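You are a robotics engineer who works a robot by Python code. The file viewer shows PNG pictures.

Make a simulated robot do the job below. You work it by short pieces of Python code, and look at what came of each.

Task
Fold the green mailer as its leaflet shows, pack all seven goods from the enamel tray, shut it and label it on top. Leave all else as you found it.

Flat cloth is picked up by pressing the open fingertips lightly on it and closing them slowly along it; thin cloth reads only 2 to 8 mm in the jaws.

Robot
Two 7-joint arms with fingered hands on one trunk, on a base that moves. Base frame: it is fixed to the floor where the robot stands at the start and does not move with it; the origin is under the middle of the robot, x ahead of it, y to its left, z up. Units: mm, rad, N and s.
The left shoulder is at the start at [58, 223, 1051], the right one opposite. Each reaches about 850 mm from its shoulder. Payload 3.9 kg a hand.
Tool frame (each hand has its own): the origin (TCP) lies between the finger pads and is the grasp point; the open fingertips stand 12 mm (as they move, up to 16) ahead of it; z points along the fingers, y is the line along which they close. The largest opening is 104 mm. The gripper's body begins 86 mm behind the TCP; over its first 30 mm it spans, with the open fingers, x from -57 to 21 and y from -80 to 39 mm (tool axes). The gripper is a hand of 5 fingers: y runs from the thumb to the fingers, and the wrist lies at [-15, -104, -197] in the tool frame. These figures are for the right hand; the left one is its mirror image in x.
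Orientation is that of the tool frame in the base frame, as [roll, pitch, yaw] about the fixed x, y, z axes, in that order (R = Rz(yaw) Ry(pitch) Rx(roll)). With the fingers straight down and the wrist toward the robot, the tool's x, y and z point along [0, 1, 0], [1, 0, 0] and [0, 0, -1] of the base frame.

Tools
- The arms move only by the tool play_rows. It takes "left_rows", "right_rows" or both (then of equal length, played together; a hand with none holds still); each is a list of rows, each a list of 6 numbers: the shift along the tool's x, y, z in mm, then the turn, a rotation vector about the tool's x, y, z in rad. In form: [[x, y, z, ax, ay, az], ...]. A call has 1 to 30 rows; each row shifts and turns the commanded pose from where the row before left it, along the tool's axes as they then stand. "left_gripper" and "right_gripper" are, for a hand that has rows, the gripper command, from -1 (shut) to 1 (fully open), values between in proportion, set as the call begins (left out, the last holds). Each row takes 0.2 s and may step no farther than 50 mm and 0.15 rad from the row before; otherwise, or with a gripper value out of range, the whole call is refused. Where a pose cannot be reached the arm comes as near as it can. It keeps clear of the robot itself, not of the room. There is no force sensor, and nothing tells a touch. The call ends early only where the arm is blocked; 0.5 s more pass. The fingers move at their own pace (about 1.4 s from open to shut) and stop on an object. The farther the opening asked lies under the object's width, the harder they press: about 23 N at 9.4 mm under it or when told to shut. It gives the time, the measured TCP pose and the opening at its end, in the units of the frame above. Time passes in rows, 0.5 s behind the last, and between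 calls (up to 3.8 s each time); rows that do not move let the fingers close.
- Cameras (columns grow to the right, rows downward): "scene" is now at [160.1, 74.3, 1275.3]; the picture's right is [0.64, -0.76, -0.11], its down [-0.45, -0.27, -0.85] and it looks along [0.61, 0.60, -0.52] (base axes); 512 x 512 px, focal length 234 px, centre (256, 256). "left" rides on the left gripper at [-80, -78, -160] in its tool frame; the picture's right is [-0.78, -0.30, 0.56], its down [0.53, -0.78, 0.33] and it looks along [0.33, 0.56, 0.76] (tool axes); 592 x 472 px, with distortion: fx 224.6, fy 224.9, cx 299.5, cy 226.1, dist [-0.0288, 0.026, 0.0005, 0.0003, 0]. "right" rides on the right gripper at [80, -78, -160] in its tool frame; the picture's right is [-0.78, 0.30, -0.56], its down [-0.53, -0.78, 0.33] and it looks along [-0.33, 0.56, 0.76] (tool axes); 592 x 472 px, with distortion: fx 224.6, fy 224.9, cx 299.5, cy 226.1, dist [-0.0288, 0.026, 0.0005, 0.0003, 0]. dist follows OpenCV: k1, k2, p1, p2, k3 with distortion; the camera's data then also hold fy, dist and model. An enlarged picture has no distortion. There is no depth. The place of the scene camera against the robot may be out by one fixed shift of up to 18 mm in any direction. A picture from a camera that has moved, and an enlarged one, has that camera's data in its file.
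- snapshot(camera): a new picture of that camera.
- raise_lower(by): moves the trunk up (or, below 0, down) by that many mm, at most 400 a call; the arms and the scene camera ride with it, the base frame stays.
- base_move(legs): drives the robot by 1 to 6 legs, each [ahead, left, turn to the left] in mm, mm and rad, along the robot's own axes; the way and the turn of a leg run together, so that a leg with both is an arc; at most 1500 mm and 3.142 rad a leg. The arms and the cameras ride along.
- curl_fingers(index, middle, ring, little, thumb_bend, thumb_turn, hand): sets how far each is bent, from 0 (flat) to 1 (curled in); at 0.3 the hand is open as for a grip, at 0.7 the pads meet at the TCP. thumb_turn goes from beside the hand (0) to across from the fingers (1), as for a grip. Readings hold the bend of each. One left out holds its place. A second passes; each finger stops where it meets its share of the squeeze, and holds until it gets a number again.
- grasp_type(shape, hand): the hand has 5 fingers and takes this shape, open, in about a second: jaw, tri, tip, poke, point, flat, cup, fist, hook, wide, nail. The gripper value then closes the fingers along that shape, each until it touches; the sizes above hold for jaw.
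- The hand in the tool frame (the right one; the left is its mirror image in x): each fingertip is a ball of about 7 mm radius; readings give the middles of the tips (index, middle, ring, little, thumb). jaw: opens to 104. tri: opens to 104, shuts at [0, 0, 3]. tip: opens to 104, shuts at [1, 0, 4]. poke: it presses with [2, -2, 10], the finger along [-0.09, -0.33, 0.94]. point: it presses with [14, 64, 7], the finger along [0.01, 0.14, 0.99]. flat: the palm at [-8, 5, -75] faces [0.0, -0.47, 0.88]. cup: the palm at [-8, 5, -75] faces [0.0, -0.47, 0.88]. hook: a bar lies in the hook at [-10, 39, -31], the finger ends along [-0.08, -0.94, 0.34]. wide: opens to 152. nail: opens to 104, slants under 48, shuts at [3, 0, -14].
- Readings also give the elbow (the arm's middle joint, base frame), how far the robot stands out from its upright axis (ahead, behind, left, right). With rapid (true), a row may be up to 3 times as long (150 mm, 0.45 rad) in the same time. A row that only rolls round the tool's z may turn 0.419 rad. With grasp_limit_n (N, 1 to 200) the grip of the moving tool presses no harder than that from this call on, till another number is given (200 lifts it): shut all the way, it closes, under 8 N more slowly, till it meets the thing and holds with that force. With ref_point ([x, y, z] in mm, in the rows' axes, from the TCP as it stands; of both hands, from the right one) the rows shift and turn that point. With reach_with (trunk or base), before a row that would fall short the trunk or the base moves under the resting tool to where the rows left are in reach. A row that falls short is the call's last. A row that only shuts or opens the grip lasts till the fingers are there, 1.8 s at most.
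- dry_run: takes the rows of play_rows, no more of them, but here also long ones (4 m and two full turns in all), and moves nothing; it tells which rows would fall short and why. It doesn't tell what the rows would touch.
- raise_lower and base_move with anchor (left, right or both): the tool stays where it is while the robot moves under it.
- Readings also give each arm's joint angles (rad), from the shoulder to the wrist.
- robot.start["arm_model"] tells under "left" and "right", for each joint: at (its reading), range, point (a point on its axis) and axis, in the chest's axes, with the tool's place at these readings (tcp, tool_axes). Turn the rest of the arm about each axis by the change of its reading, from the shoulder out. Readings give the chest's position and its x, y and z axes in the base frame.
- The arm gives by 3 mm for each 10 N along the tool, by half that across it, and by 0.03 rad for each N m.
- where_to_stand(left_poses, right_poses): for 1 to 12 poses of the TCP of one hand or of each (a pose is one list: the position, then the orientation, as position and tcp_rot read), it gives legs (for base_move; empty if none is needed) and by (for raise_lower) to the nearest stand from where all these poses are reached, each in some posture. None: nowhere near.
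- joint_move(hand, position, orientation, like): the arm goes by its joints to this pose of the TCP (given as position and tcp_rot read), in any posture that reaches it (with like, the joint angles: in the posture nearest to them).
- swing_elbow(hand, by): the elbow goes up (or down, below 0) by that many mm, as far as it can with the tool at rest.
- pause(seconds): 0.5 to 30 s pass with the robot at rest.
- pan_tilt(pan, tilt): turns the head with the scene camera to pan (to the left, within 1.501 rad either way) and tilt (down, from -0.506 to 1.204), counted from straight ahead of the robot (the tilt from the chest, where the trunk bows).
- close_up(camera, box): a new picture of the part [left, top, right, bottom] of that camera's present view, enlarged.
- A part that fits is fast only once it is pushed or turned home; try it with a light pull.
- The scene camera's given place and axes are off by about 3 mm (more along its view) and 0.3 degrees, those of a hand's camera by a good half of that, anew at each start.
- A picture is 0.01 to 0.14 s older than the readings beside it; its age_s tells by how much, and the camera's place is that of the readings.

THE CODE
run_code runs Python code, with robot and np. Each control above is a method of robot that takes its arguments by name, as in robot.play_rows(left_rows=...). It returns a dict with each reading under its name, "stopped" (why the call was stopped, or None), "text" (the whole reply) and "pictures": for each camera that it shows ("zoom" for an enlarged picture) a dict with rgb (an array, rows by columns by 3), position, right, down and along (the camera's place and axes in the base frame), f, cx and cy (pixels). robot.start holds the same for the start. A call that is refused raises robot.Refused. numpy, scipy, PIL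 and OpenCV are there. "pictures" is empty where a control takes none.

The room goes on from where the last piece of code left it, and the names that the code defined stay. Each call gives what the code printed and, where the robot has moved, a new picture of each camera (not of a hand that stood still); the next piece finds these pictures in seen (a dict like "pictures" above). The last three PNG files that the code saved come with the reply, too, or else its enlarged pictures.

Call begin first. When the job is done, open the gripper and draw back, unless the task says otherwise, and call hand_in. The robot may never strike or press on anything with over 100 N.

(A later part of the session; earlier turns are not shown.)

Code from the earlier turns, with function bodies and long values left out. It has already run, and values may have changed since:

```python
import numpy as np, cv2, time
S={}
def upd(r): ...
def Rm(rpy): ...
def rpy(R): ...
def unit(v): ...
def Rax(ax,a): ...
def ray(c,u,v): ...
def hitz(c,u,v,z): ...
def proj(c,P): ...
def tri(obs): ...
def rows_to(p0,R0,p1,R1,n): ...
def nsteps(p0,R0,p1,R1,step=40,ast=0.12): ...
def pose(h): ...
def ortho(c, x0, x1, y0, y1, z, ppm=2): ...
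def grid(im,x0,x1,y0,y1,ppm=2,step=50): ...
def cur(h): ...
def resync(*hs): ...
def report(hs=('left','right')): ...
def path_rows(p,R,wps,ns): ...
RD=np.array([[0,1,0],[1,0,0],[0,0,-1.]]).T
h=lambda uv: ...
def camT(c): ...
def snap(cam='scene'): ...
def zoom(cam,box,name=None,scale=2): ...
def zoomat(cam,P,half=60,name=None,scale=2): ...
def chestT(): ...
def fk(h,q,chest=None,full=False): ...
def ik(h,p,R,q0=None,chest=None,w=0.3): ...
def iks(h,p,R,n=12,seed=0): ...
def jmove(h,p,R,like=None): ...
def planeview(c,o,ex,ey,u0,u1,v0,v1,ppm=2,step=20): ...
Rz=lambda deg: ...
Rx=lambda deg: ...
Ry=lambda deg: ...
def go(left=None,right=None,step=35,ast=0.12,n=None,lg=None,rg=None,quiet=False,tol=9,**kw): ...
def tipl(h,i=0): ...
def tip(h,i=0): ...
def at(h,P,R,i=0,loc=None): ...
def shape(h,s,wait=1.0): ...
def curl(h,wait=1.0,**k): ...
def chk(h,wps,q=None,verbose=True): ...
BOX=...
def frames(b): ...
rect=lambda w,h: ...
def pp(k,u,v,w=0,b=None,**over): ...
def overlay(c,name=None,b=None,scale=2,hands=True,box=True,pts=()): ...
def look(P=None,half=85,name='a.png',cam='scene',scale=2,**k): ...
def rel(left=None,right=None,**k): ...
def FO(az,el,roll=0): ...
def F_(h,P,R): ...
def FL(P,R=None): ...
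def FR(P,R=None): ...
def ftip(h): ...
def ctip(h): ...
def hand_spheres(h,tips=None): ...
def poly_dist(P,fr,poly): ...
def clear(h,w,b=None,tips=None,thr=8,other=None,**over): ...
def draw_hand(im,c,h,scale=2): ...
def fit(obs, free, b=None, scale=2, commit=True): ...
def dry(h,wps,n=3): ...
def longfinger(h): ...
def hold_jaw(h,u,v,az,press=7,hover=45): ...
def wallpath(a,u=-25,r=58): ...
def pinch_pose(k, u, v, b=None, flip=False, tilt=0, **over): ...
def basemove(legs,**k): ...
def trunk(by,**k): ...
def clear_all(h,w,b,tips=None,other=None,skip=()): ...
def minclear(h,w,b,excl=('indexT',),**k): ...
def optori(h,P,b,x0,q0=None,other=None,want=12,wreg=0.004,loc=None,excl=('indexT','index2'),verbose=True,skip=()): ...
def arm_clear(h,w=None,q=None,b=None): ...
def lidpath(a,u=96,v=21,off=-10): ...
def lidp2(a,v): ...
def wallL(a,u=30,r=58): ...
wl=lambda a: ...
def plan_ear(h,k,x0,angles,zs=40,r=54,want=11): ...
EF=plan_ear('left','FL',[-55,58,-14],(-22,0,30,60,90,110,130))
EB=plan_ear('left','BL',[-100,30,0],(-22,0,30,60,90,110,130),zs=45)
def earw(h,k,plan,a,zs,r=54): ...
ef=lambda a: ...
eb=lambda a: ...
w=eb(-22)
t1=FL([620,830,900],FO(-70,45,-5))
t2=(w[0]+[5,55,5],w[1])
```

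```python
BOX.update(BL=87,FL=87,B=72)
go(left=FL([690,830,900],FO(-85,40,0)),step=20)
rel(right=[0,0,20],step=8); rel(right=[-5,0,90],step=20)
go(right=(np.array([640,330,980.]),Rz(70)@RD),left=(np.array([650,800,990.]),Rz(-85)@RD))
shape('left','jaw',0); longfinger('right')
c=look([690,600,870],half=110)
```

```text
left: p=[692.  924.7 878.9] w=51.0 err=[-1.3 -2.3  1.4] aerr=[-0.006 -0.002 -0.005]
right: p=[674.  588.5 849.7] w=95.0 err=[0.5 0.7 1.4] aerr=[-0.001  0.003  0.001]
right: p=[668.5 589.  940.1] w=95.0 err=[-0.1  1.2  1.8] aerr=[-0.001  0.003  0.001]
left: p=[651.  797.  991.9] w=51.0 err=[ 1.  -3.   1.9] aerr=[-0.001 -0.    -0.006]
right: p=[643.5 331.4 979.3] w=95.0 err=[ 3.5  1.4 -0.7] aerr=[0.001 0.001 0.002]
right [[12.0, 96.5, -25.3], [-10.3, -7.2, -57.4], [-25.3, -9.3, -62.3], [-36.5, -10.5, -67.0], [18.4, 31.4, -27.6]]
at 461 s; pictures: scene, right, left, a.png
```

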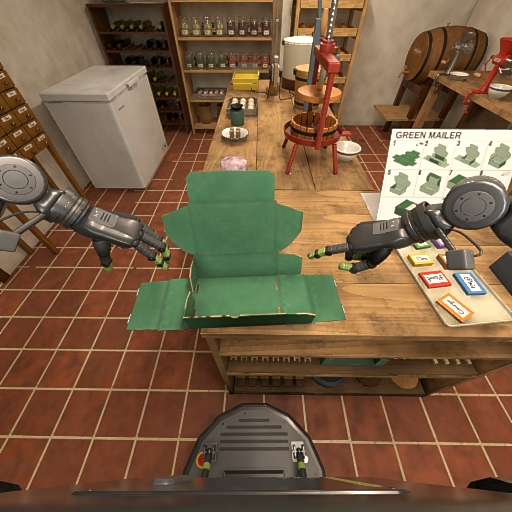

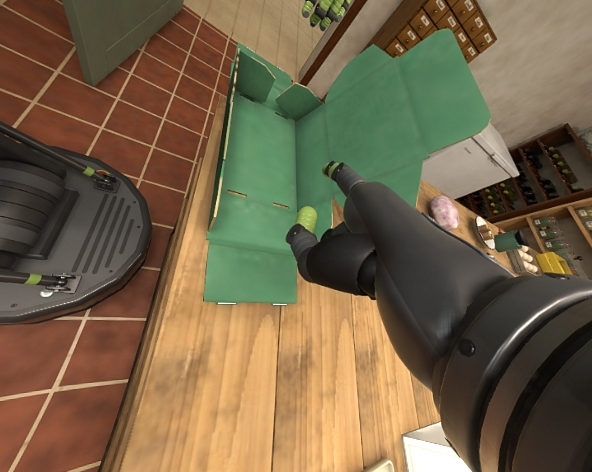

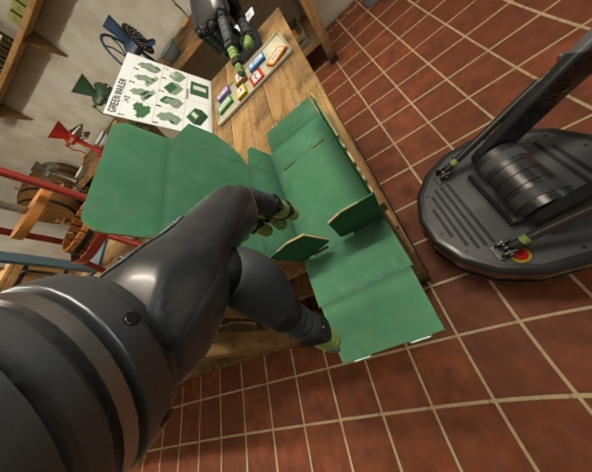

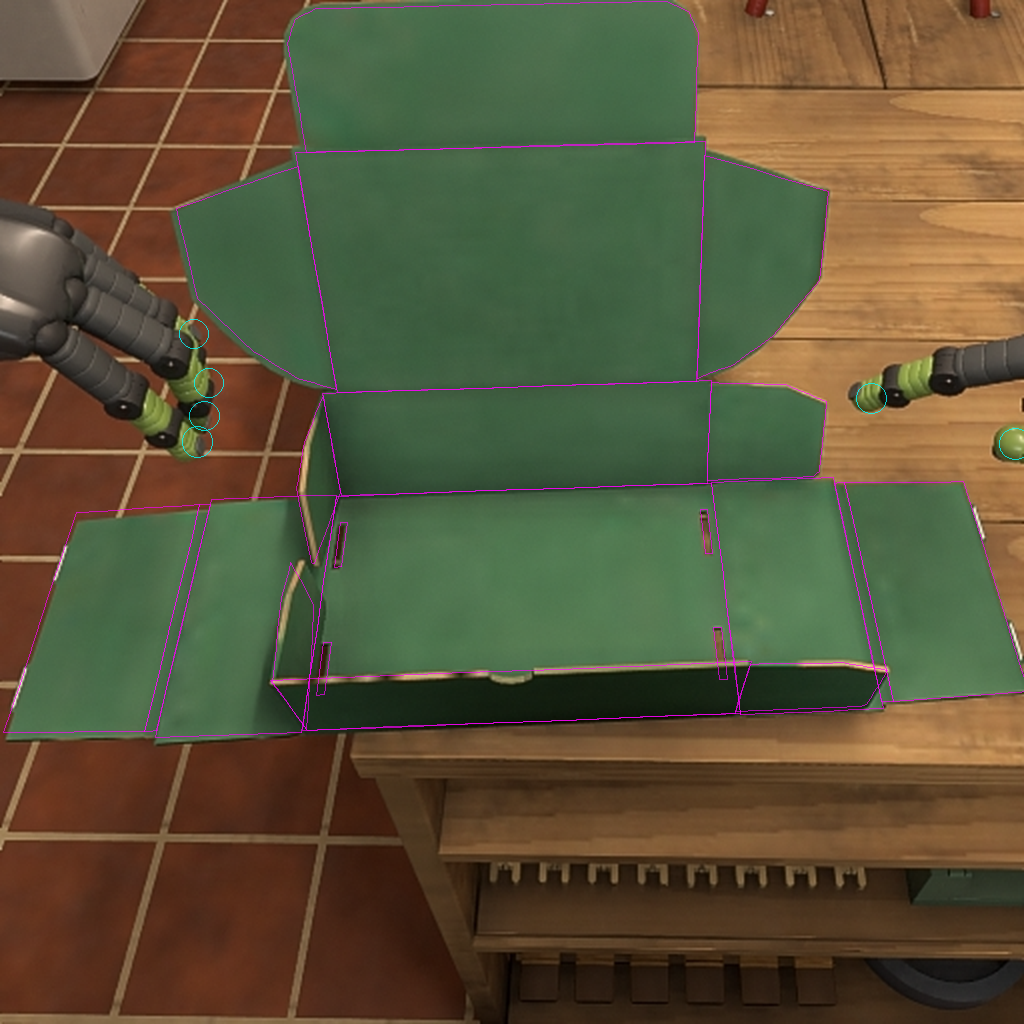

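```python
HX=('indexT','index2','middleT','middle2','ringT','thumbT','thumb2','ring2')
P=pp('base',8,0); Rj=Rz(-90+BOX['yaw'])@RD
print(S['left_fingertips'])
for dz in (120,70,30,10): print(dz,minclear('left',(P+[0,0,dz],Rj),dict(BOX,FR=130,BR=130),skip=('base',),excl=HX if dz<30 else ()))
go(left=(P+[0,0,125],Rj))
hold_jaw('left',8,0,-90,press=3,hover=30)
EF=plan_ear('right','FR',[60,58,14],(-22,0,30,60,90,110,136))
print()
EB=plan_ear('right','BR',[95,35,0],(-22,0,30,60,90,110,136),zs=45)
for p in EB: print(arm_clear('right',p[3]))
ef=lambda a: earw('right','FR',EF,a,40); eb=lambda a: earw('right','BR',EB,a,45)
print(dry('right',[(ef(-22)[0]+[0,-20,70],ef(-22)[1])]+[ef(a) for a in (-22,30,90,136)]))
```

```text
[[-5.1, 58.6, 3.0], [11.0, 59.0, 3.7], [28.2, 59.6, -0.7], [43.2, 55.4, -19.2], [0.2, -59.0, 1.6]]
120 [(46.4, 'BR:ringT'), (54.0, 'FR:indexT'), (63.9, 'BL:thumbT')]
70 [(16.1, 'BR:ringT'), (24.0, 'FR:indexT'), (46.3, 'FL:thumb2')]
30 [(11.7, 'BR:ringT'), (20.9, 'FR:indexT'), (21.4, 'table:middleT')]
10 [(19.5, 'BR:littleT'), (24.3, 'table:littleT'), (31.8, 'FR:index1')]
left: p=[662.7 603.  947.9] w=96.7 err=[-2.  -2.5  1.1] aerr=[ 0.001 -0.001 -0.001]
left: p=[663.4 602.9 863.8] w=96.7 err=[-1.3 -2.6  1.5] aerr=[ 0.001  0.003 -0.004]
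left: p=[664.5 603.5 833. ] w=96.0 err=[-0.3 -2.   3.7] aerr=[-0.008 -0.005 -0.002]
[562. 430. 859.] [66. 59. 14.] ik 0.0 [ 0.98  1.19 -1.35  2.32  1.24 -1.16  0.2 ] [(31.0, 'FR:index1'), (67.4, 'F:index1'), (69.8, 'table:middle1')] (23.6, 'FR:index2')
[582. 423. 861.] [66. 59. 14.] ik 0.0 [ 1.    1.17 -1.33  2.25  1.29 -1.17  0.14] [(17.8, 'FR:index1'), (65.3, 'table:thumbT'), (68.4, 'F:index1')] (4.3, 'FR:index2')
[610. 427. 864.] [66. 59. 14.] ik 0.0 [ 1.03  1.11 -1.32  2.16  1.33 -1.2   0.1 ] [(19.3, 'FR:index1'), (65.2, 'table:thumbT'), (66.1, 'F:index1')] (1.5, 'FR:index2')
[632. 444. 866.] [66. 59. 14.] ik 0.0 [ 1.07  1.02 -1.32  2.09  1.33 -1.23  0.11] [(22.4, 'FR:index1'), (59.7, 'F:index1'), (65.5, 'R:thumbT')] (3.2, 'FR:index2')
[643. 471. 867.] [66. 59. 14.] ik 0.0 [ 1.09  0.93 -1.32  2.05  1.31 -1.26  0.16] [(21.6, 'FR:index1'), (49.5, 'F:thumbT'), (66.7, 'R:thumbT')] (3.8, 'FR:index2')
[642. 490. 867.] [66. 59. 14.] ik 0.0 [ 1.09  0.88 -1.33  2.05  1.29 -1.27  0.21] [(18.8, 'FR:index1'), (31.7, 'F:thumbT'), (66.7, 'R:thumbT')] (3.5, 'FR:index2')
[632. 512. 866.] [68. 58. 12.] ik 0.0 [ 1.09  0.83 -1.35  2.06  1.26 -1.27  0.2 ] [(10.9, 'F:thumbT'), (10.9, 'FR:thumbT'), (64.9, 'R:thumbT')] (2.6, 'FR:index2')

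[791. 440. 856.] [94. 36.  0.] ik 0.0 [ 1.13  0.5  -1.16  0.76  1.88 -1.34 -1.56] [(22.3, 'BR:index1'), (30.4, 'table:thumbT'), (46.2, 'R3:thumbT')] (19.3, 'BR:index2')
[773. 432. 862.] [94. 36.  0.] ik 0.0 [ 1.1   0.59 -1.15  0.92  1.88 -1.32 -1.5 ] [(15.2, 'BR:index1'), (36.4, 'table:thumbT'), (39.7, 'R3:thumbT')] (1.0, 'BR:index2')
[746. 433. 870.] [94. 36.  0.] ik 0.0 [ 1.06  0.69 -1.15  1.13  1.88 -1.28 -1.4 ] [(20.0, 'BR:index1'), (43.1, 'R3:thumbT'), (45.2, 'table:thumbT')] (1.2, 'BR:index2')
[723. 448. 878.] [94. 36.  0.] ik 0.0 [ 1.04  0.75 -1.16  1.29  1.86 -1.23 -1.3 ] [(28.5, 'BR:index1'), (49.0, 'WR:little1'), (50.3, 'R3:thumbT')] (5.2, 'BR:index2')
[710. 474. 881.] [94. 36.  0.] ik 0.0 [ 1.03  0.75 -1.17  1.38  1.83 -1.19 -1.21] [(29.2, 'WR:little1'), (34.7, 'BR:index1'), (54.0, 'R:thumbT')] (7.6, 'BR:index2')
[710. 493. 881.] [94. 36.  0.] ik 0.0 [ 1.04  0.72 -1.19  1.39  1.81 -1.17 -1.17] [(15.8, 'WR:palm'), (34.6, 'BR:index1'), (54.0, 'R:thumbT')] (8.0, 'BR:index2')
[718. 516. 878.] [87. 33.  2.] ik 0.0 [ 0.99  0.72 -1.18  1.45  1.78 -1.05 -1.04] [(10.8, 'WR:palm'), (32.2, 'BR:index1'), (45.6, 'B:ring1')] (7.8, 'BR:index2')
([(145, 'table'), (146, 'WR')], array([ 537.,  185., 1079.]))
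([(151, 'table'), (154, 'WR')], array([ 521.,  158., 1078.]))
([(155, 'WR'), (160, 'table')], array([ 501.,  130., 1079.]))
([(145, 'WR'), (167, 'table')], array([ 489.,  115., 1081.]))
([(126, 'WR'), (171, 'table')], array([ 489.,  115., 1081.]))
([(109, 'WR'), (161, 'BR')], array([ 495.,  123., 1079.]))
([(103, 'WR'), (145, 'BR')], array([ 488.,  121., 1069.]))
every row is in reach
at 471 s; pictures: scene, left
```

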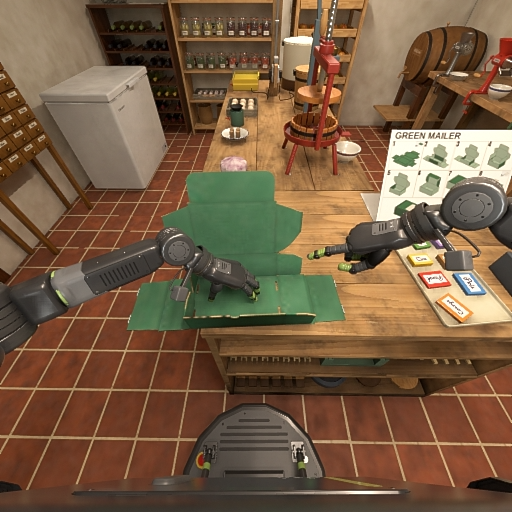

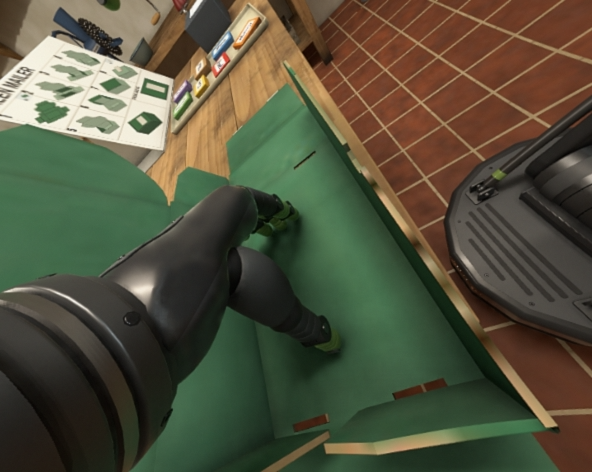

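```python
rel(left=[0,0,-1.5])
go(right=[(ef(-22)[0]+[0,-20,70],ef(-22)[1]),ef(-22)],step=20)
go(right=[ef(a) for a in (-5,10,25,40,55,70,85,100,115,127,136)],step=6)
c=look([660,520,870],half=100,b=dict(BOX,FR=130))
go(right=[ef(a) for a in (120,100,85,70,55)],step=8)
BOX['FR']=88
w=eb(-22); t1=FR([630,370,900],FO(75,48,5)); t2=(w[0]+[5,-55,10],w[1])
print(dry('right',[t1,t2,w]+[eb(a) for a in (30,90,136)]))
go(right=[t1,t2,w],step=20)
c=look([690,520,870],half=100,name='b.png')
```

```text
left: p=[664.8 603.6 832.5] w=97.0 err=[ 0.  -1.9  4.7] aerr=[-0.014 -0.006 -0.002]
right: p=[513.2 342.1 871.9] w=50.8 err=[-1.2  0.3  1.3] aerr=[ 0.007  0.004 -0.002]
right: p=[591.4 422.  878.7] w=49.9 err=[1.4 1.5 1.6] aerr=[ 0.005 -0.001 -0.003]
right: p=[580.6 351.7 878.5] w=50.4 err=[-0.9 -0.8  0.8] aerr=[0.007 0.    0.003]
every row is in reach
right: p=[810.9 346.3 828.1] w=50.4 err=[ 1.9  1.8 -0.7] aerr=[-0.     0.003 -0.005]
at 491 s; pictures: scene, right, left, a.png, b.png
```

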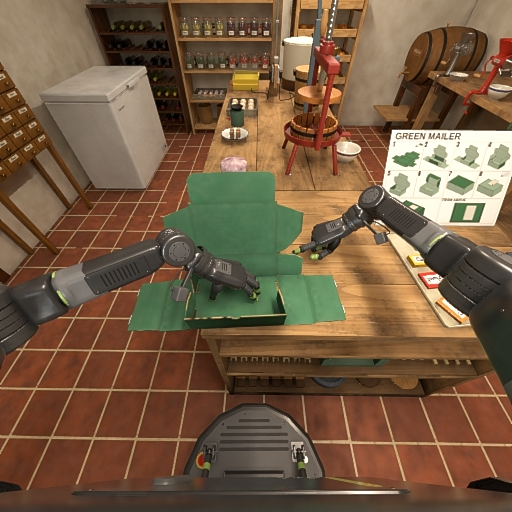

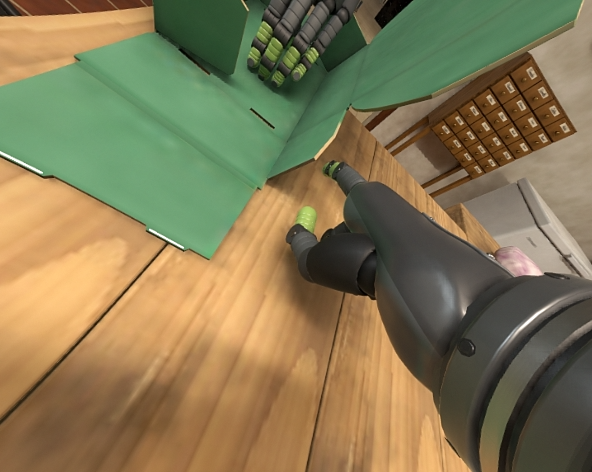

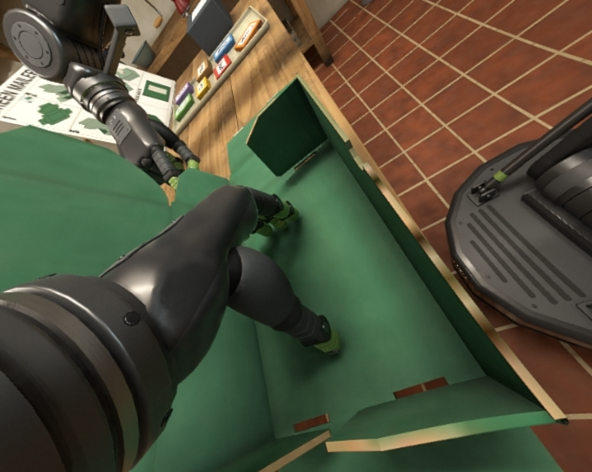

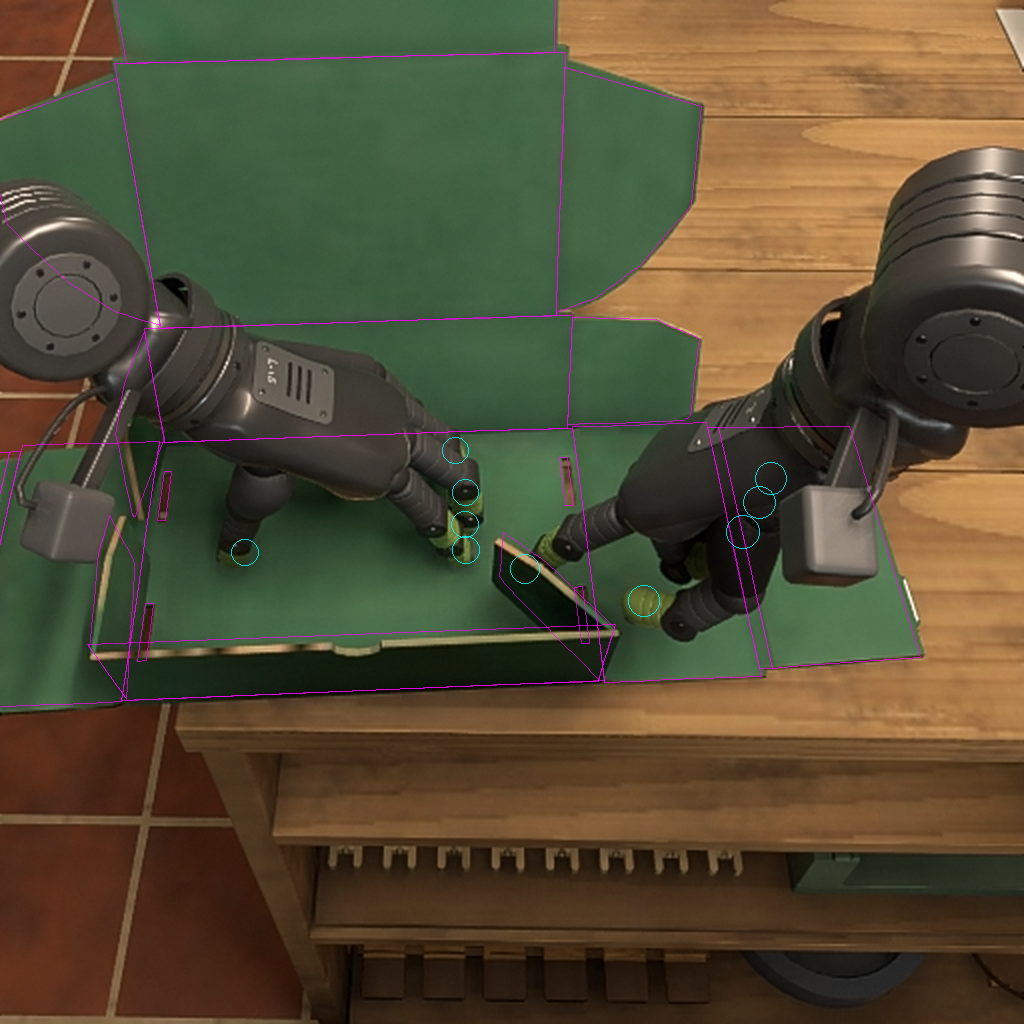

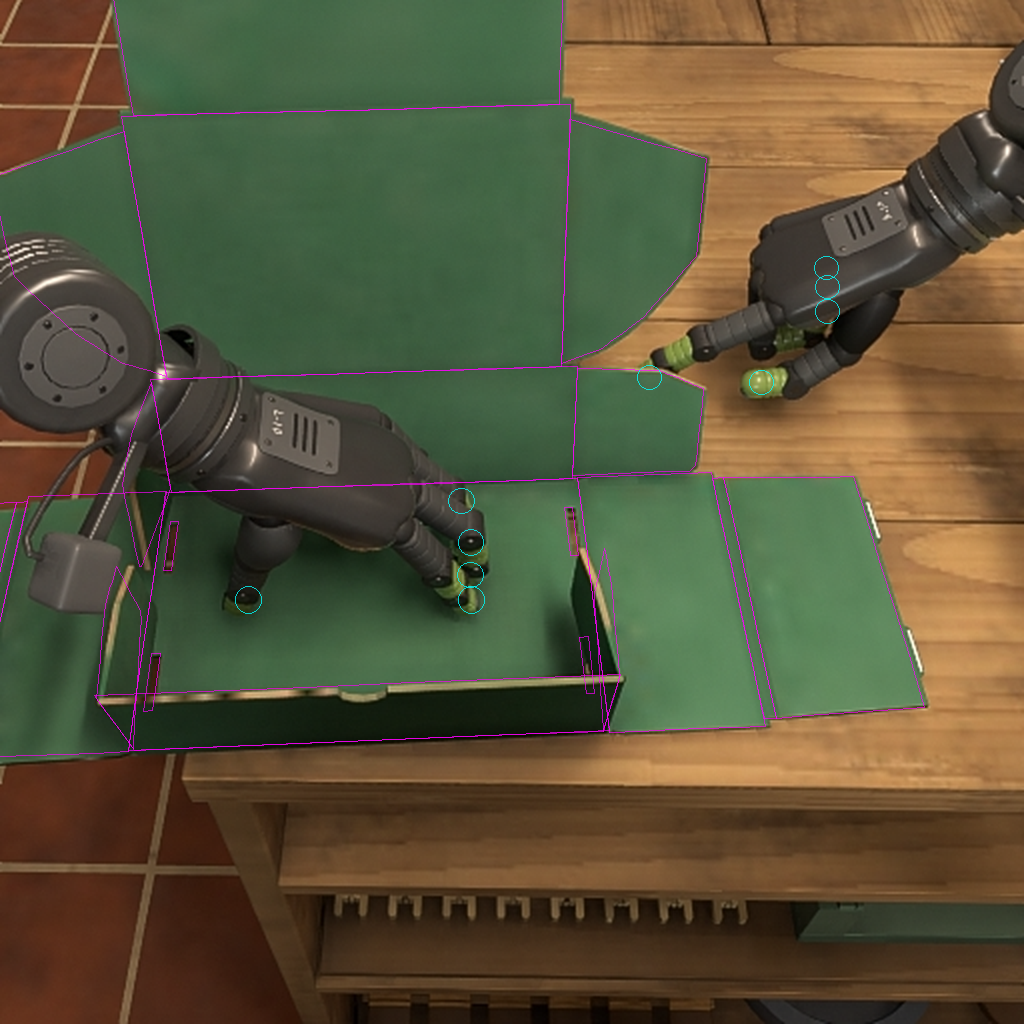

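```python
BOX['FR']=97; BOX['F']=83
def eb2(a,Bw,r):
    A=[p[0] for p in EB]; X=np.array([p[2] for p in EB]); x=[np.interp(a,A,X[:,i]) for i in range(3)]
    return FR(pp('BR',40,r,-9.5,BR=a,B=Bw),FO(*x))
sq=[(-10,72,50),(0,78,48),(15,82,46),(30,83,46),(45,83,46),(60,83,47),(75,82,49),(90,81,52),(105,80,55),(118,79,57),(129,78,59)]
for s in sq[-4:]: print(minclear('right',eb2(*s),dict(BOX,B=s[1],BR=s[0]-2),excl=('indexT','index2'),other=cur('left')))
go(right=[eb2(*s) for s in sq],step=6)
c=look([690,520,870],half=100,b=dict(BOX,BR=127,B=78))
go(right=[eb2(a,78,56) for a in (115,100,85,70,55)],step=8)
c=look([690,560,870],half=110,b=dict(BOX,BR=90,B=78),name='b.png')
```

```text
[(30.4, 'WR:palm'), (35.7, 'BR:index1'), (42.1, 'R:thumbT')]
[(19.5, 'WR:palm'), (35.2, 'BR:index1'), (43.5, 'R:thumbT')]
[(14.1, 'WR:palm'), (34.1, 'BR:index1'), (43.1, 'R:thumbT')]
[(11.7, 'WR:palm'), (32.6, 'BR:index1'), (41.9, 'R:thumbT')]
right: p=[710.7 419.6 844.1] w=52.5 err=[-1.6  2.9  3.2] aerr=[0.012 0.002 0.007]
right: p=[736.2 348.2 843.5] w=46.8 err=[0.2 0.4 1. ] aerr=[ 0.004  0.003 -0.001]
at 503 s; pictures: scene, right, left, a.png, b.png
```

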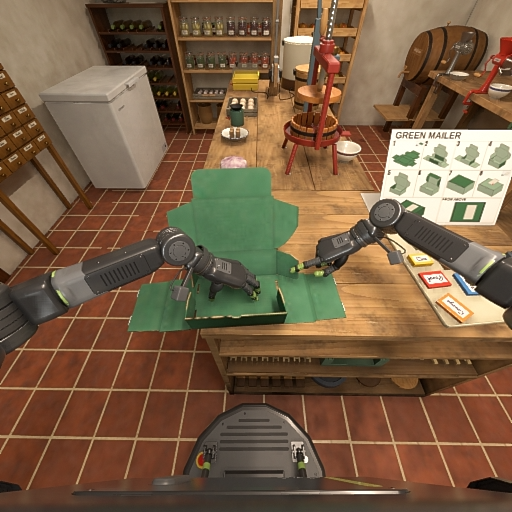

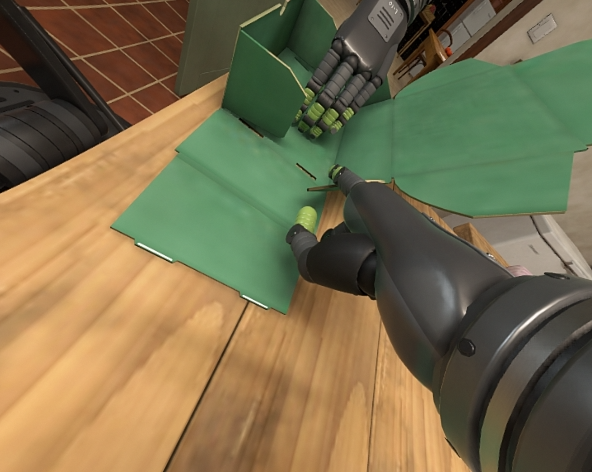

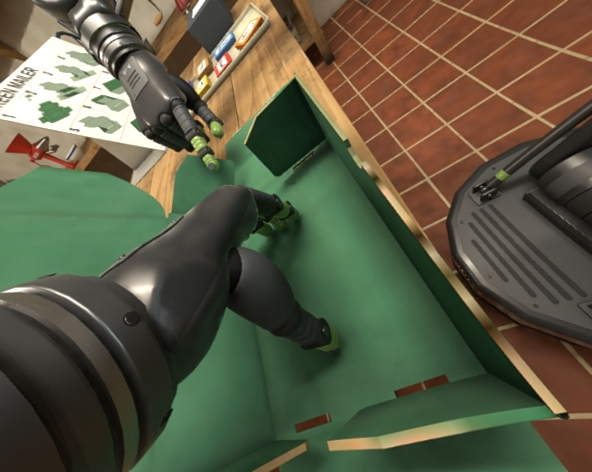

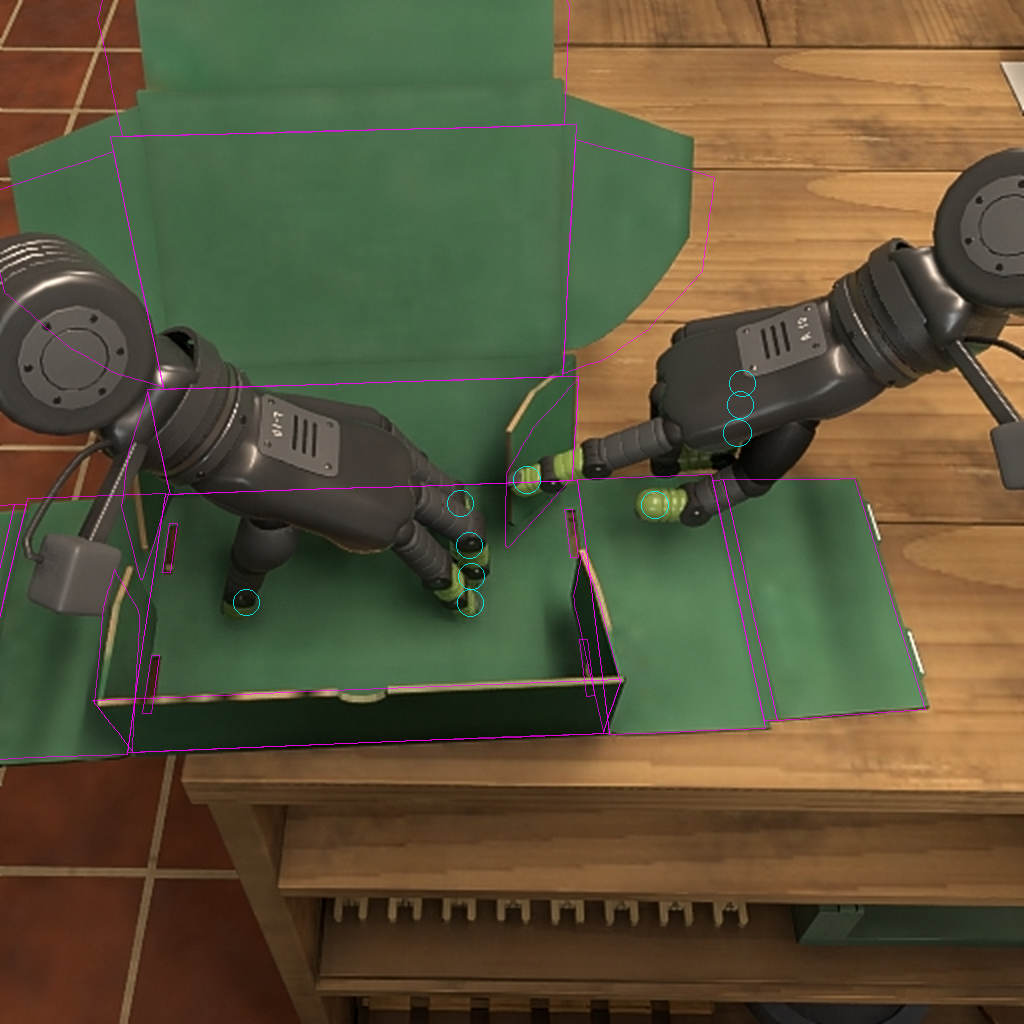

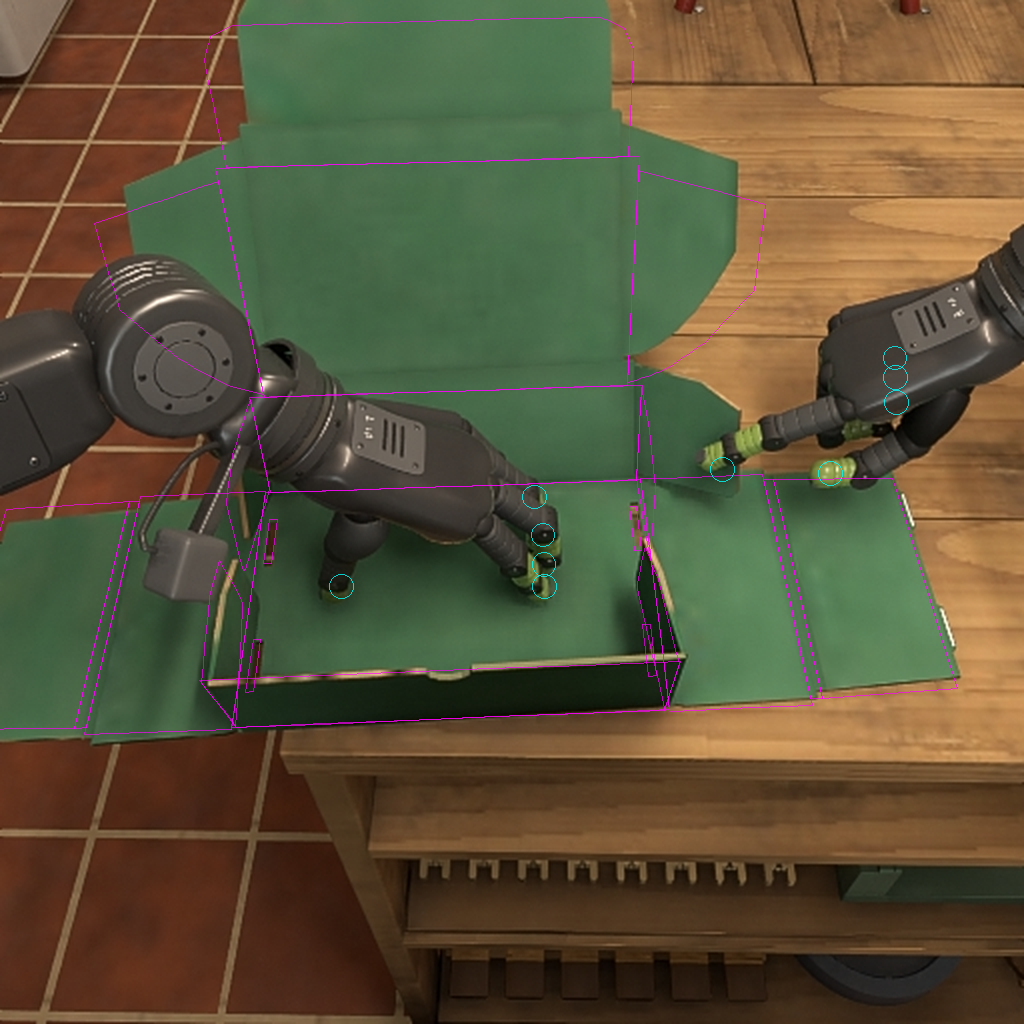

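```python
rel(right=[-35,-12,12],step=6)
rel(right=[0,-70,10],step=15)
c=look([690,560,870],half=110,b=dict(BOX,BR=70,B=68),name='b.png')
```

```text
right: p=[701.9 336.2 855. ] w=50.2 err=[0.9 0.4 0.5] aerr=[-0.     0.002 -0.001]
right: p=[700.8 266.3 865.7] w=50.2 err=[-0.2  0.5  1.2] aerr=[-0.     0.002 -0.001]
at 510 s; pictures: scene, right, b.png
```

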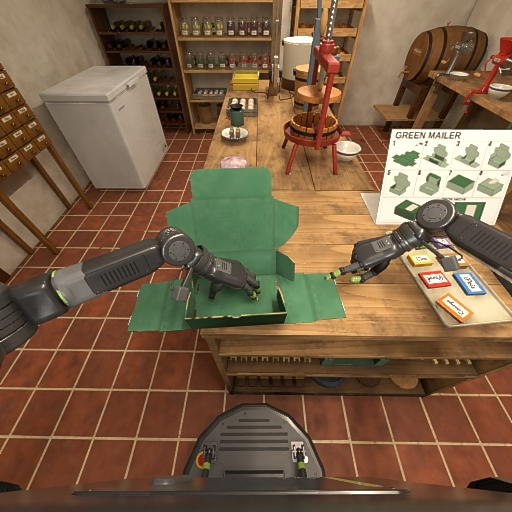

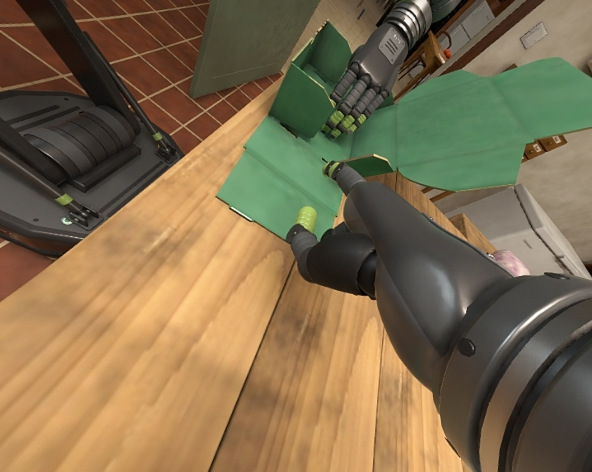

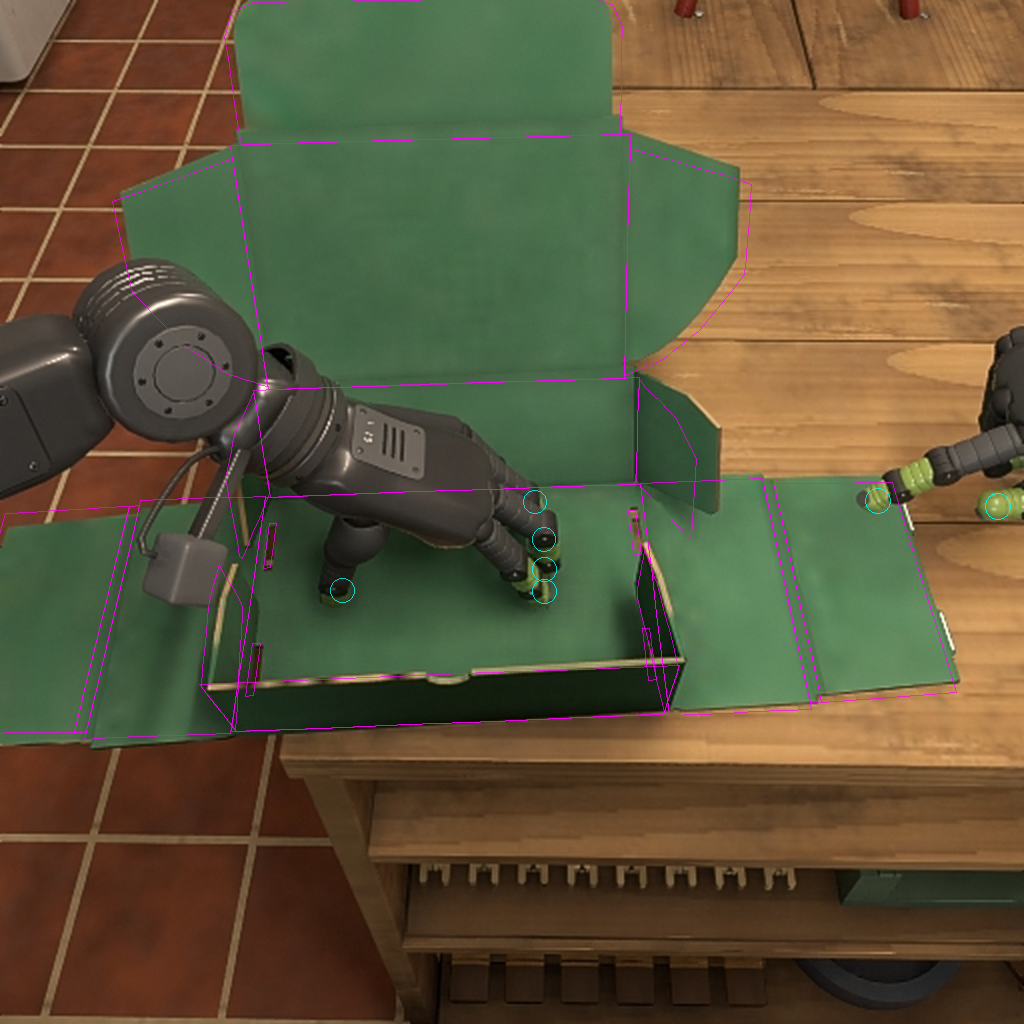

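```python
obs=[(c,(270,546),'base',112,41),(c,(635,528),'base',-112,41),(c,(207,687),'F',116.2,78.5),(c,(685,660),'F',-116.2,78.5),(c,(240,128),'lid',107.5,148.5),(c,(620,116),'lid',-107.5,148.5),(c,(958,681),'R3',-71.5,76),(c,(720,428),'BR',59,71.5),(c,(718,513),'BR',4,70)]
b=fit(obs,['x','y','yaw','F','B','BR'])
EB=plan_ear('right','BR',[95,38,0],(25,50,75,100,120,134),zs=28,r=47)
eb=lambda a: earw('right','BR',EB,a,28,47)
w=eb(25); t2=(w[0]+[0,-45,10],w[1]); print(minclear('right',t2,BOX)); print(dry('right',[t2,w,eb(75),eb(134)]))
```

```text
{'x': 667.47, 'y': 596.12, 'yaw': 3.43, 'F': 81.87, 'B': 60.67, 'BR': 55.14} res mm [1.4 0.8 1.1 0.4 3.3 2.8 0.3 1.5 1.9]
[758. 438. 852.] [98. 33.  1.] ik 0.0 [ 1.1   0.56 -1.21  0.85  1.97 -1.35 -1.61] [(10.7, 'BR:index1'), (21.4, 'R3:thumbT'), (22.8, 'table:thumb2')] (0.3, 'BR:index2')
[741. 447. 861.] [98. 33.  1.] ik 0.0 [ 1.08  0.62 -1.21  1.01  1.97 -1.3  -1.53] [(21.2, 'BR:index1'), (29.9, 'R3:thumb2'), (32.0, 'table:thumb2')] (4.2, 'BR:index2')
[729. 462. 867.] [98. 33.  1.] ik 0.0 [ 1.07  0.65 -1.22  1.12  1.95 -1.26 -1.45] [(31.6, 'BR:index1'), (36.3, 'R2:thumbT'), (36.3, 'R3:thumb2')] (7.2, 'BR:index2')
[724. 482. 870.] [98. 33.  1.] ik 0.0 [ 1.07  0.64 -1.23  1.17  1.94 -1.23 -1.39] [(31.6, 'WR:palm'), (36.7, 'BR:index1'), (38.7, 'R:thumb2')] (8.7, 'BR:index2')
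[725. 498. 868.] [98. 33.  1.] ik 0.0 [ 1.07  0.61 -1.23  1.17  1.92 -1.21 -1.37] [(19.0, 'WR:palm'), (35.6, 'BR:index1'), (37.5, 'R:thumb2')] (8.7, 'BR:index2')
[728. 509. 866.] [97. 33.  1.] ik 0.0 [ 1.07  0.6  -1.24  1.17  1.92 -1.19 -1.34] [(11.2, 'WR:palm'), (32.6, 'BR:index1'), (34.8, 'R:thumb2')] (8.2, 'BR:index2')
[(31.1, 'R3:thumbT'), (32.8, 'table:thumb2'), (42.4, 'R2:index2')]
every row is in reach
at 512 s; pictures: scene
```

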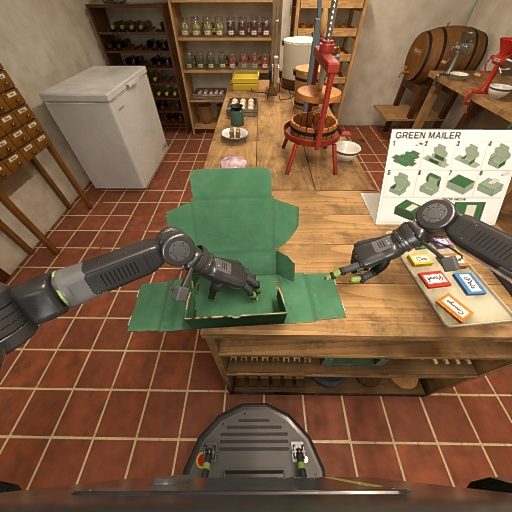

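```python
go(right=[t2,w],step=15)
go(right=[eb(a) for a in (40,55,70,85,100,112,123,133)],step=6)
c=look([690,520,870],half=100,b=dict(BOX,BR=130))
go(right=[eb(a) for a in (118,103,88,73)],step=7)
c=look([690,560,870],half=110,b=dict(BOX,BR=90),name='b.png')
```

```text
right: p=[781.1 346.5 820.9] w=50.2 err=[-0.7  0.8  1.5] aerr=[ 0.002  0.004 -0.001]
right: p=[751.  416.2 835.4] w=48.9 err=[1.  0.8 1.8] aerr=[0.006 0.002 0.   ]
right: p=[752.1 369.4 835.8] w=50.5 err=[-1.4  1.6  1.3] aerr=[0.001 0.003 0.002]
at 526 s; pictures: scene, right, a.png, b.png
```

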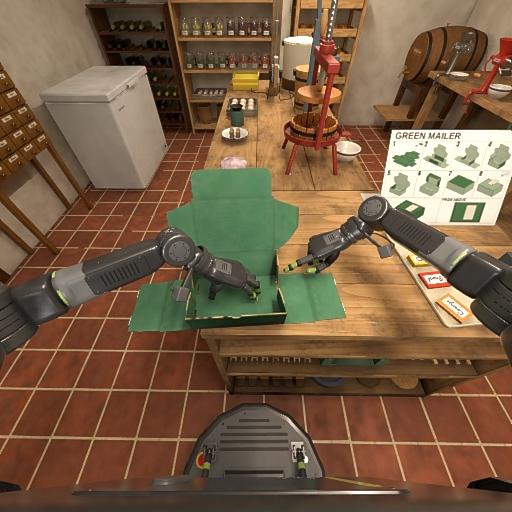

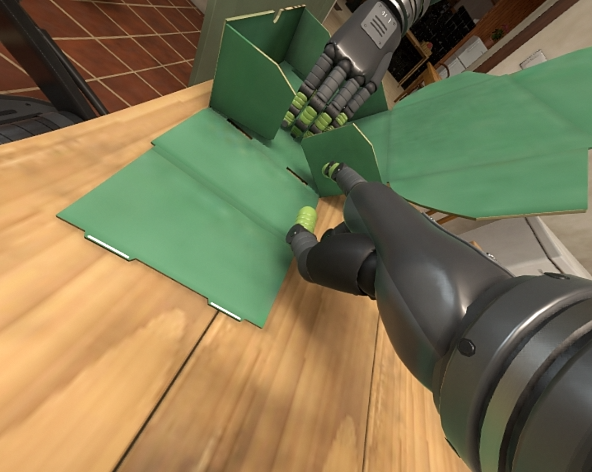

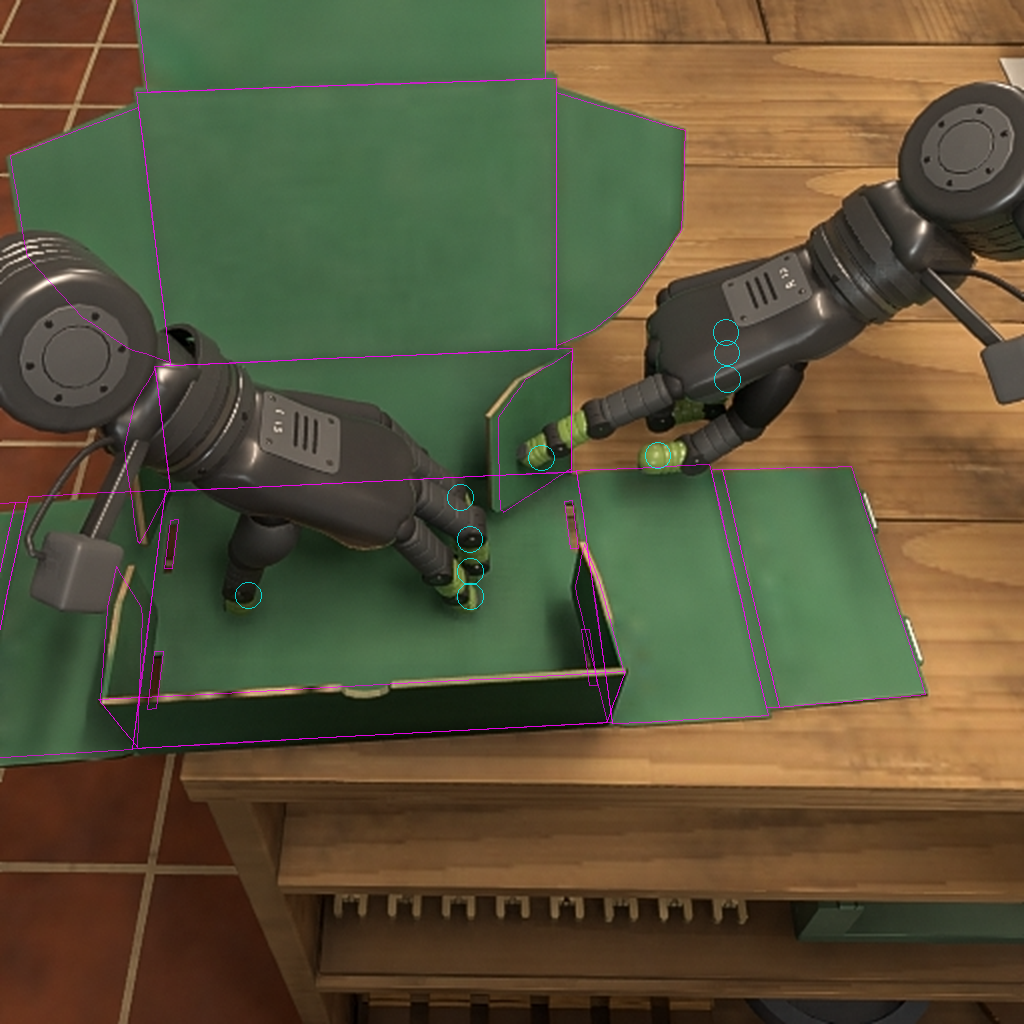

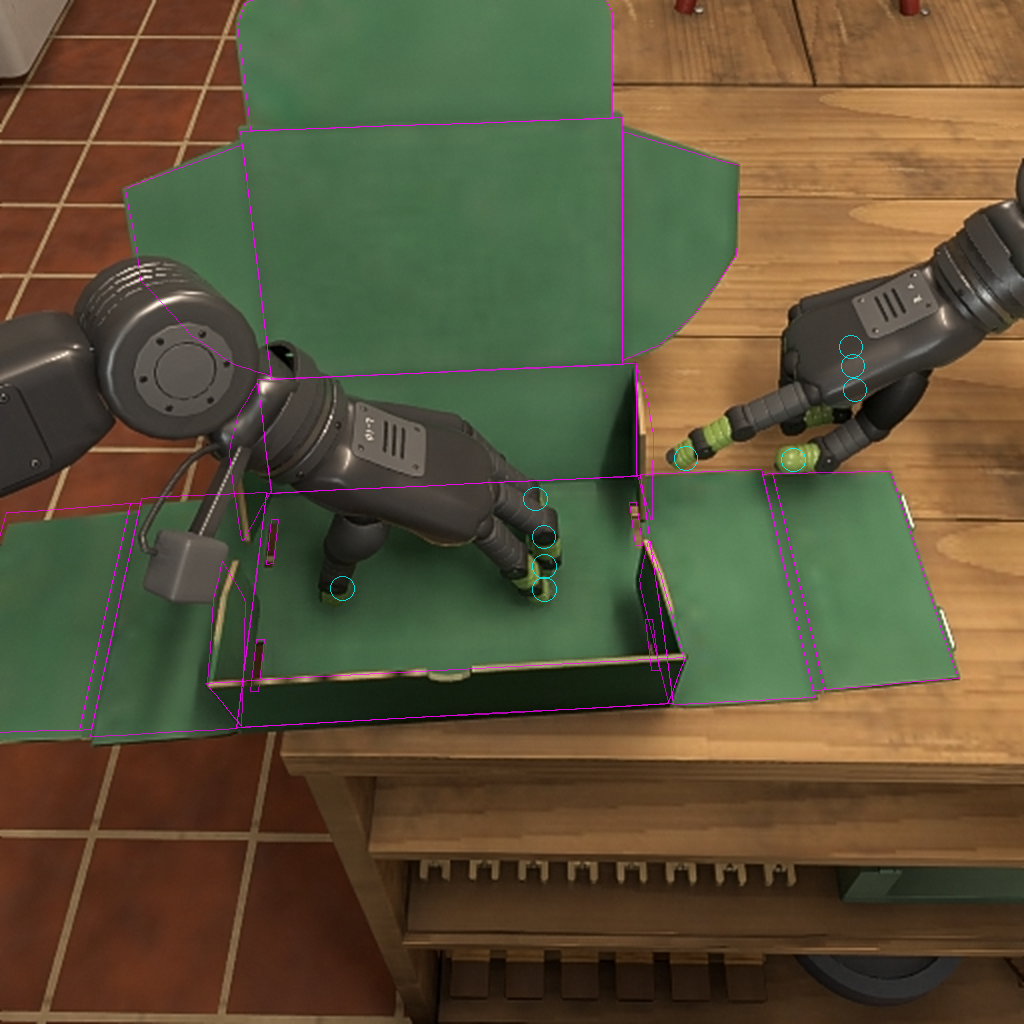

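```python
BOX['BR']=94
x=[98,15,0]; q=None; PB=[]
for a in (48,62,76,91):
    bb=dict(BOX,B=max(a-1,61)); P=pp('lid',-92,14,-10,B=a)
    x,w,q=optori('right',P,bb,x,q,other=cur('left'),want=10); PB.append((a,P,x,w)); print(arm_clear('right',w,b=bb))
w=PB[0][3]; t1=FR([740,380,875],FO(95,30,0)); t2=(w[0]+[0,-115,0],w[1])
for t in (t1,t2,(w[0]+[0,-55,0],w[1])): print(minclear('right',t,BOX))
print(dry('right',[t1,t2]+[p[3] for p in PB]))
print(minclear('left',cur('left'),dict(BOX,B=92),skip=('base',),excl=HX))
```

```text
[818. 513. 883.] [81. 12. -1.] ik 0.0 [ 0.95  0.43 -0.99  0.75  2.16 -1.13 -1.66] [(9.0, 'WR:index1'), (14.0, 'table:thumb1'), (22.7, 'B:index1')] (9.0, 'WR:index1')
([(73, 'table'), (100, 'R3')], array([ 518.,  203., 1032.]))
[801. 512. 897.] [80. -4. 19.] ik 0.0 [ 0.84  0.36 -0.87  0.61  2.37 -1.3  -1.58] [(-0.8, 'WR:index1'), (4.3, 'R:thumb1'), (4.3, 'table:thumb1')] (-4.5, 'WR:index2')
([(6, 'table'), (48, 'R3')], array([ 505.,  223., 1002.]))
[781. 511. 907.] [86. -4. -7.] ik 0.0 [ 0.85  0.37 -0.83  0.64  2.32 -1.31 -1.99] [(-0.8, 'WR:index1'), (9.5, 'table:thumb1'), (16.0, 'B:index1')] (-2.2, 'WR:index2')
([(24, 'table'), (63, 'R3')], array([ 507.,  220., 1006.]))
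[758. 509. 913.] [100.  15. -10.] ik 0.0 [ 1.05  0.42 -1.02  0.75  2.09 -1.39 -1.85] [(7.2, 'WR:index1'), (23.3, 'lid:index1'), (28.3, 'B:index1')] (3.0, 'lid:index2')
([(121, 'WR'), (122, 'table')], array([ 537.,  207., 1059.]))
[(41.2, 'R3:thumbT'), (41.5, 'table:thumb1'), (57.6, 'R2:index2')]
[(14.0, 'table:thumb1'), (45.4, 'R3:thumb2'), (62.7, 'WR:index2')]
[(14.0, 'table:thumb1'), (23.3, 'WR:index2'), (40.4, 'R3:thumb1')]
every row is in reach
[(6.6, 'WL:wrist'), (6.9, 'lid:wrist'), (11.0, 'tuck:wrist')]
at 528 s; pictures: scene
```

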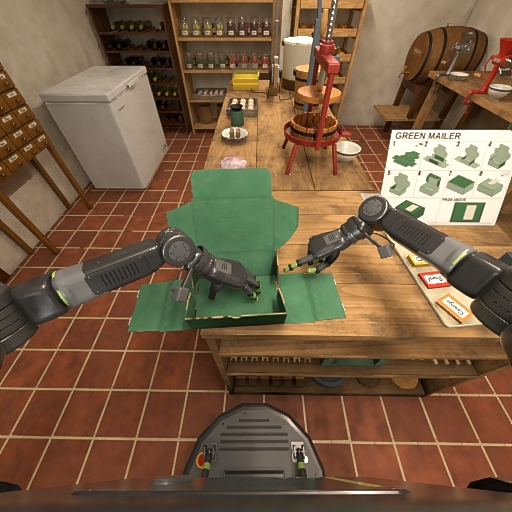

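```python
Rw=FO(65,60,-10+24)
wr_=lambda a: FR(pp('F',-50,60,-9.5,F=a),Rw)
t1=FR([720,400,900],FO(90,38,0)); t2=FR([600,390,920],FO(70,55,10)); t3=(wr_(58)[0]+[0,-40,50],Rw)
for t in (t1,t2,t3,wr_(58)): print(minclear('right',t,BOX,other=cur('left')))
print(dry('right',[t1,t2,t3,wr_(58),wr_(92)]))
go(right=[t1,t2,t3,wr_(58)],step=25)
go(right=[wr_(a) for a in (75,85,93)],step=5)
c=look([620,560,870],half=80,b=dict(BOX,F=91))
upd(robot.pause(seconds=3))
go(right=[wr_(a) for a in (85,75,60)],step=5)
c=look([620,560,870],half=80,b=dict(BOX,F=85),name='b.png')
```

```text
[(75.0, 'R3:thumbT'), (77.1, 'table:thumbT'), (78.6, 'R2:index2')]
[(89.4, 'F:index2'), (90.5, 'FR:index2'), (101.0, 'R2:index2')]
[(36.1, 'F:index2'), (43.4, 'FR:index2'), (101.7, 'table:index2')]
[(25.7, 'F:index2'), (31.9, 'FR:little1'), (52.3, 'table:index2')]
every row is in reach
right: p=[505.9 453.6 884.3] w=50.5 err=[1.1 1.7 2.1] aerr=[ 0.001  0.004 -0.   ]
right: p=[538.9 454.2 899.3] w=50.2 err=[0.6 0.3 2.5] aerr=[0.003 0.002 0.003]
right: p=[506.8 453.4 886.8] w=50.6 err=[0.3 1.4 3.2] aerr=[ 0.004 -0.     0.   ]
at 544 s; pictures: scene, right, a.png, b.png
```

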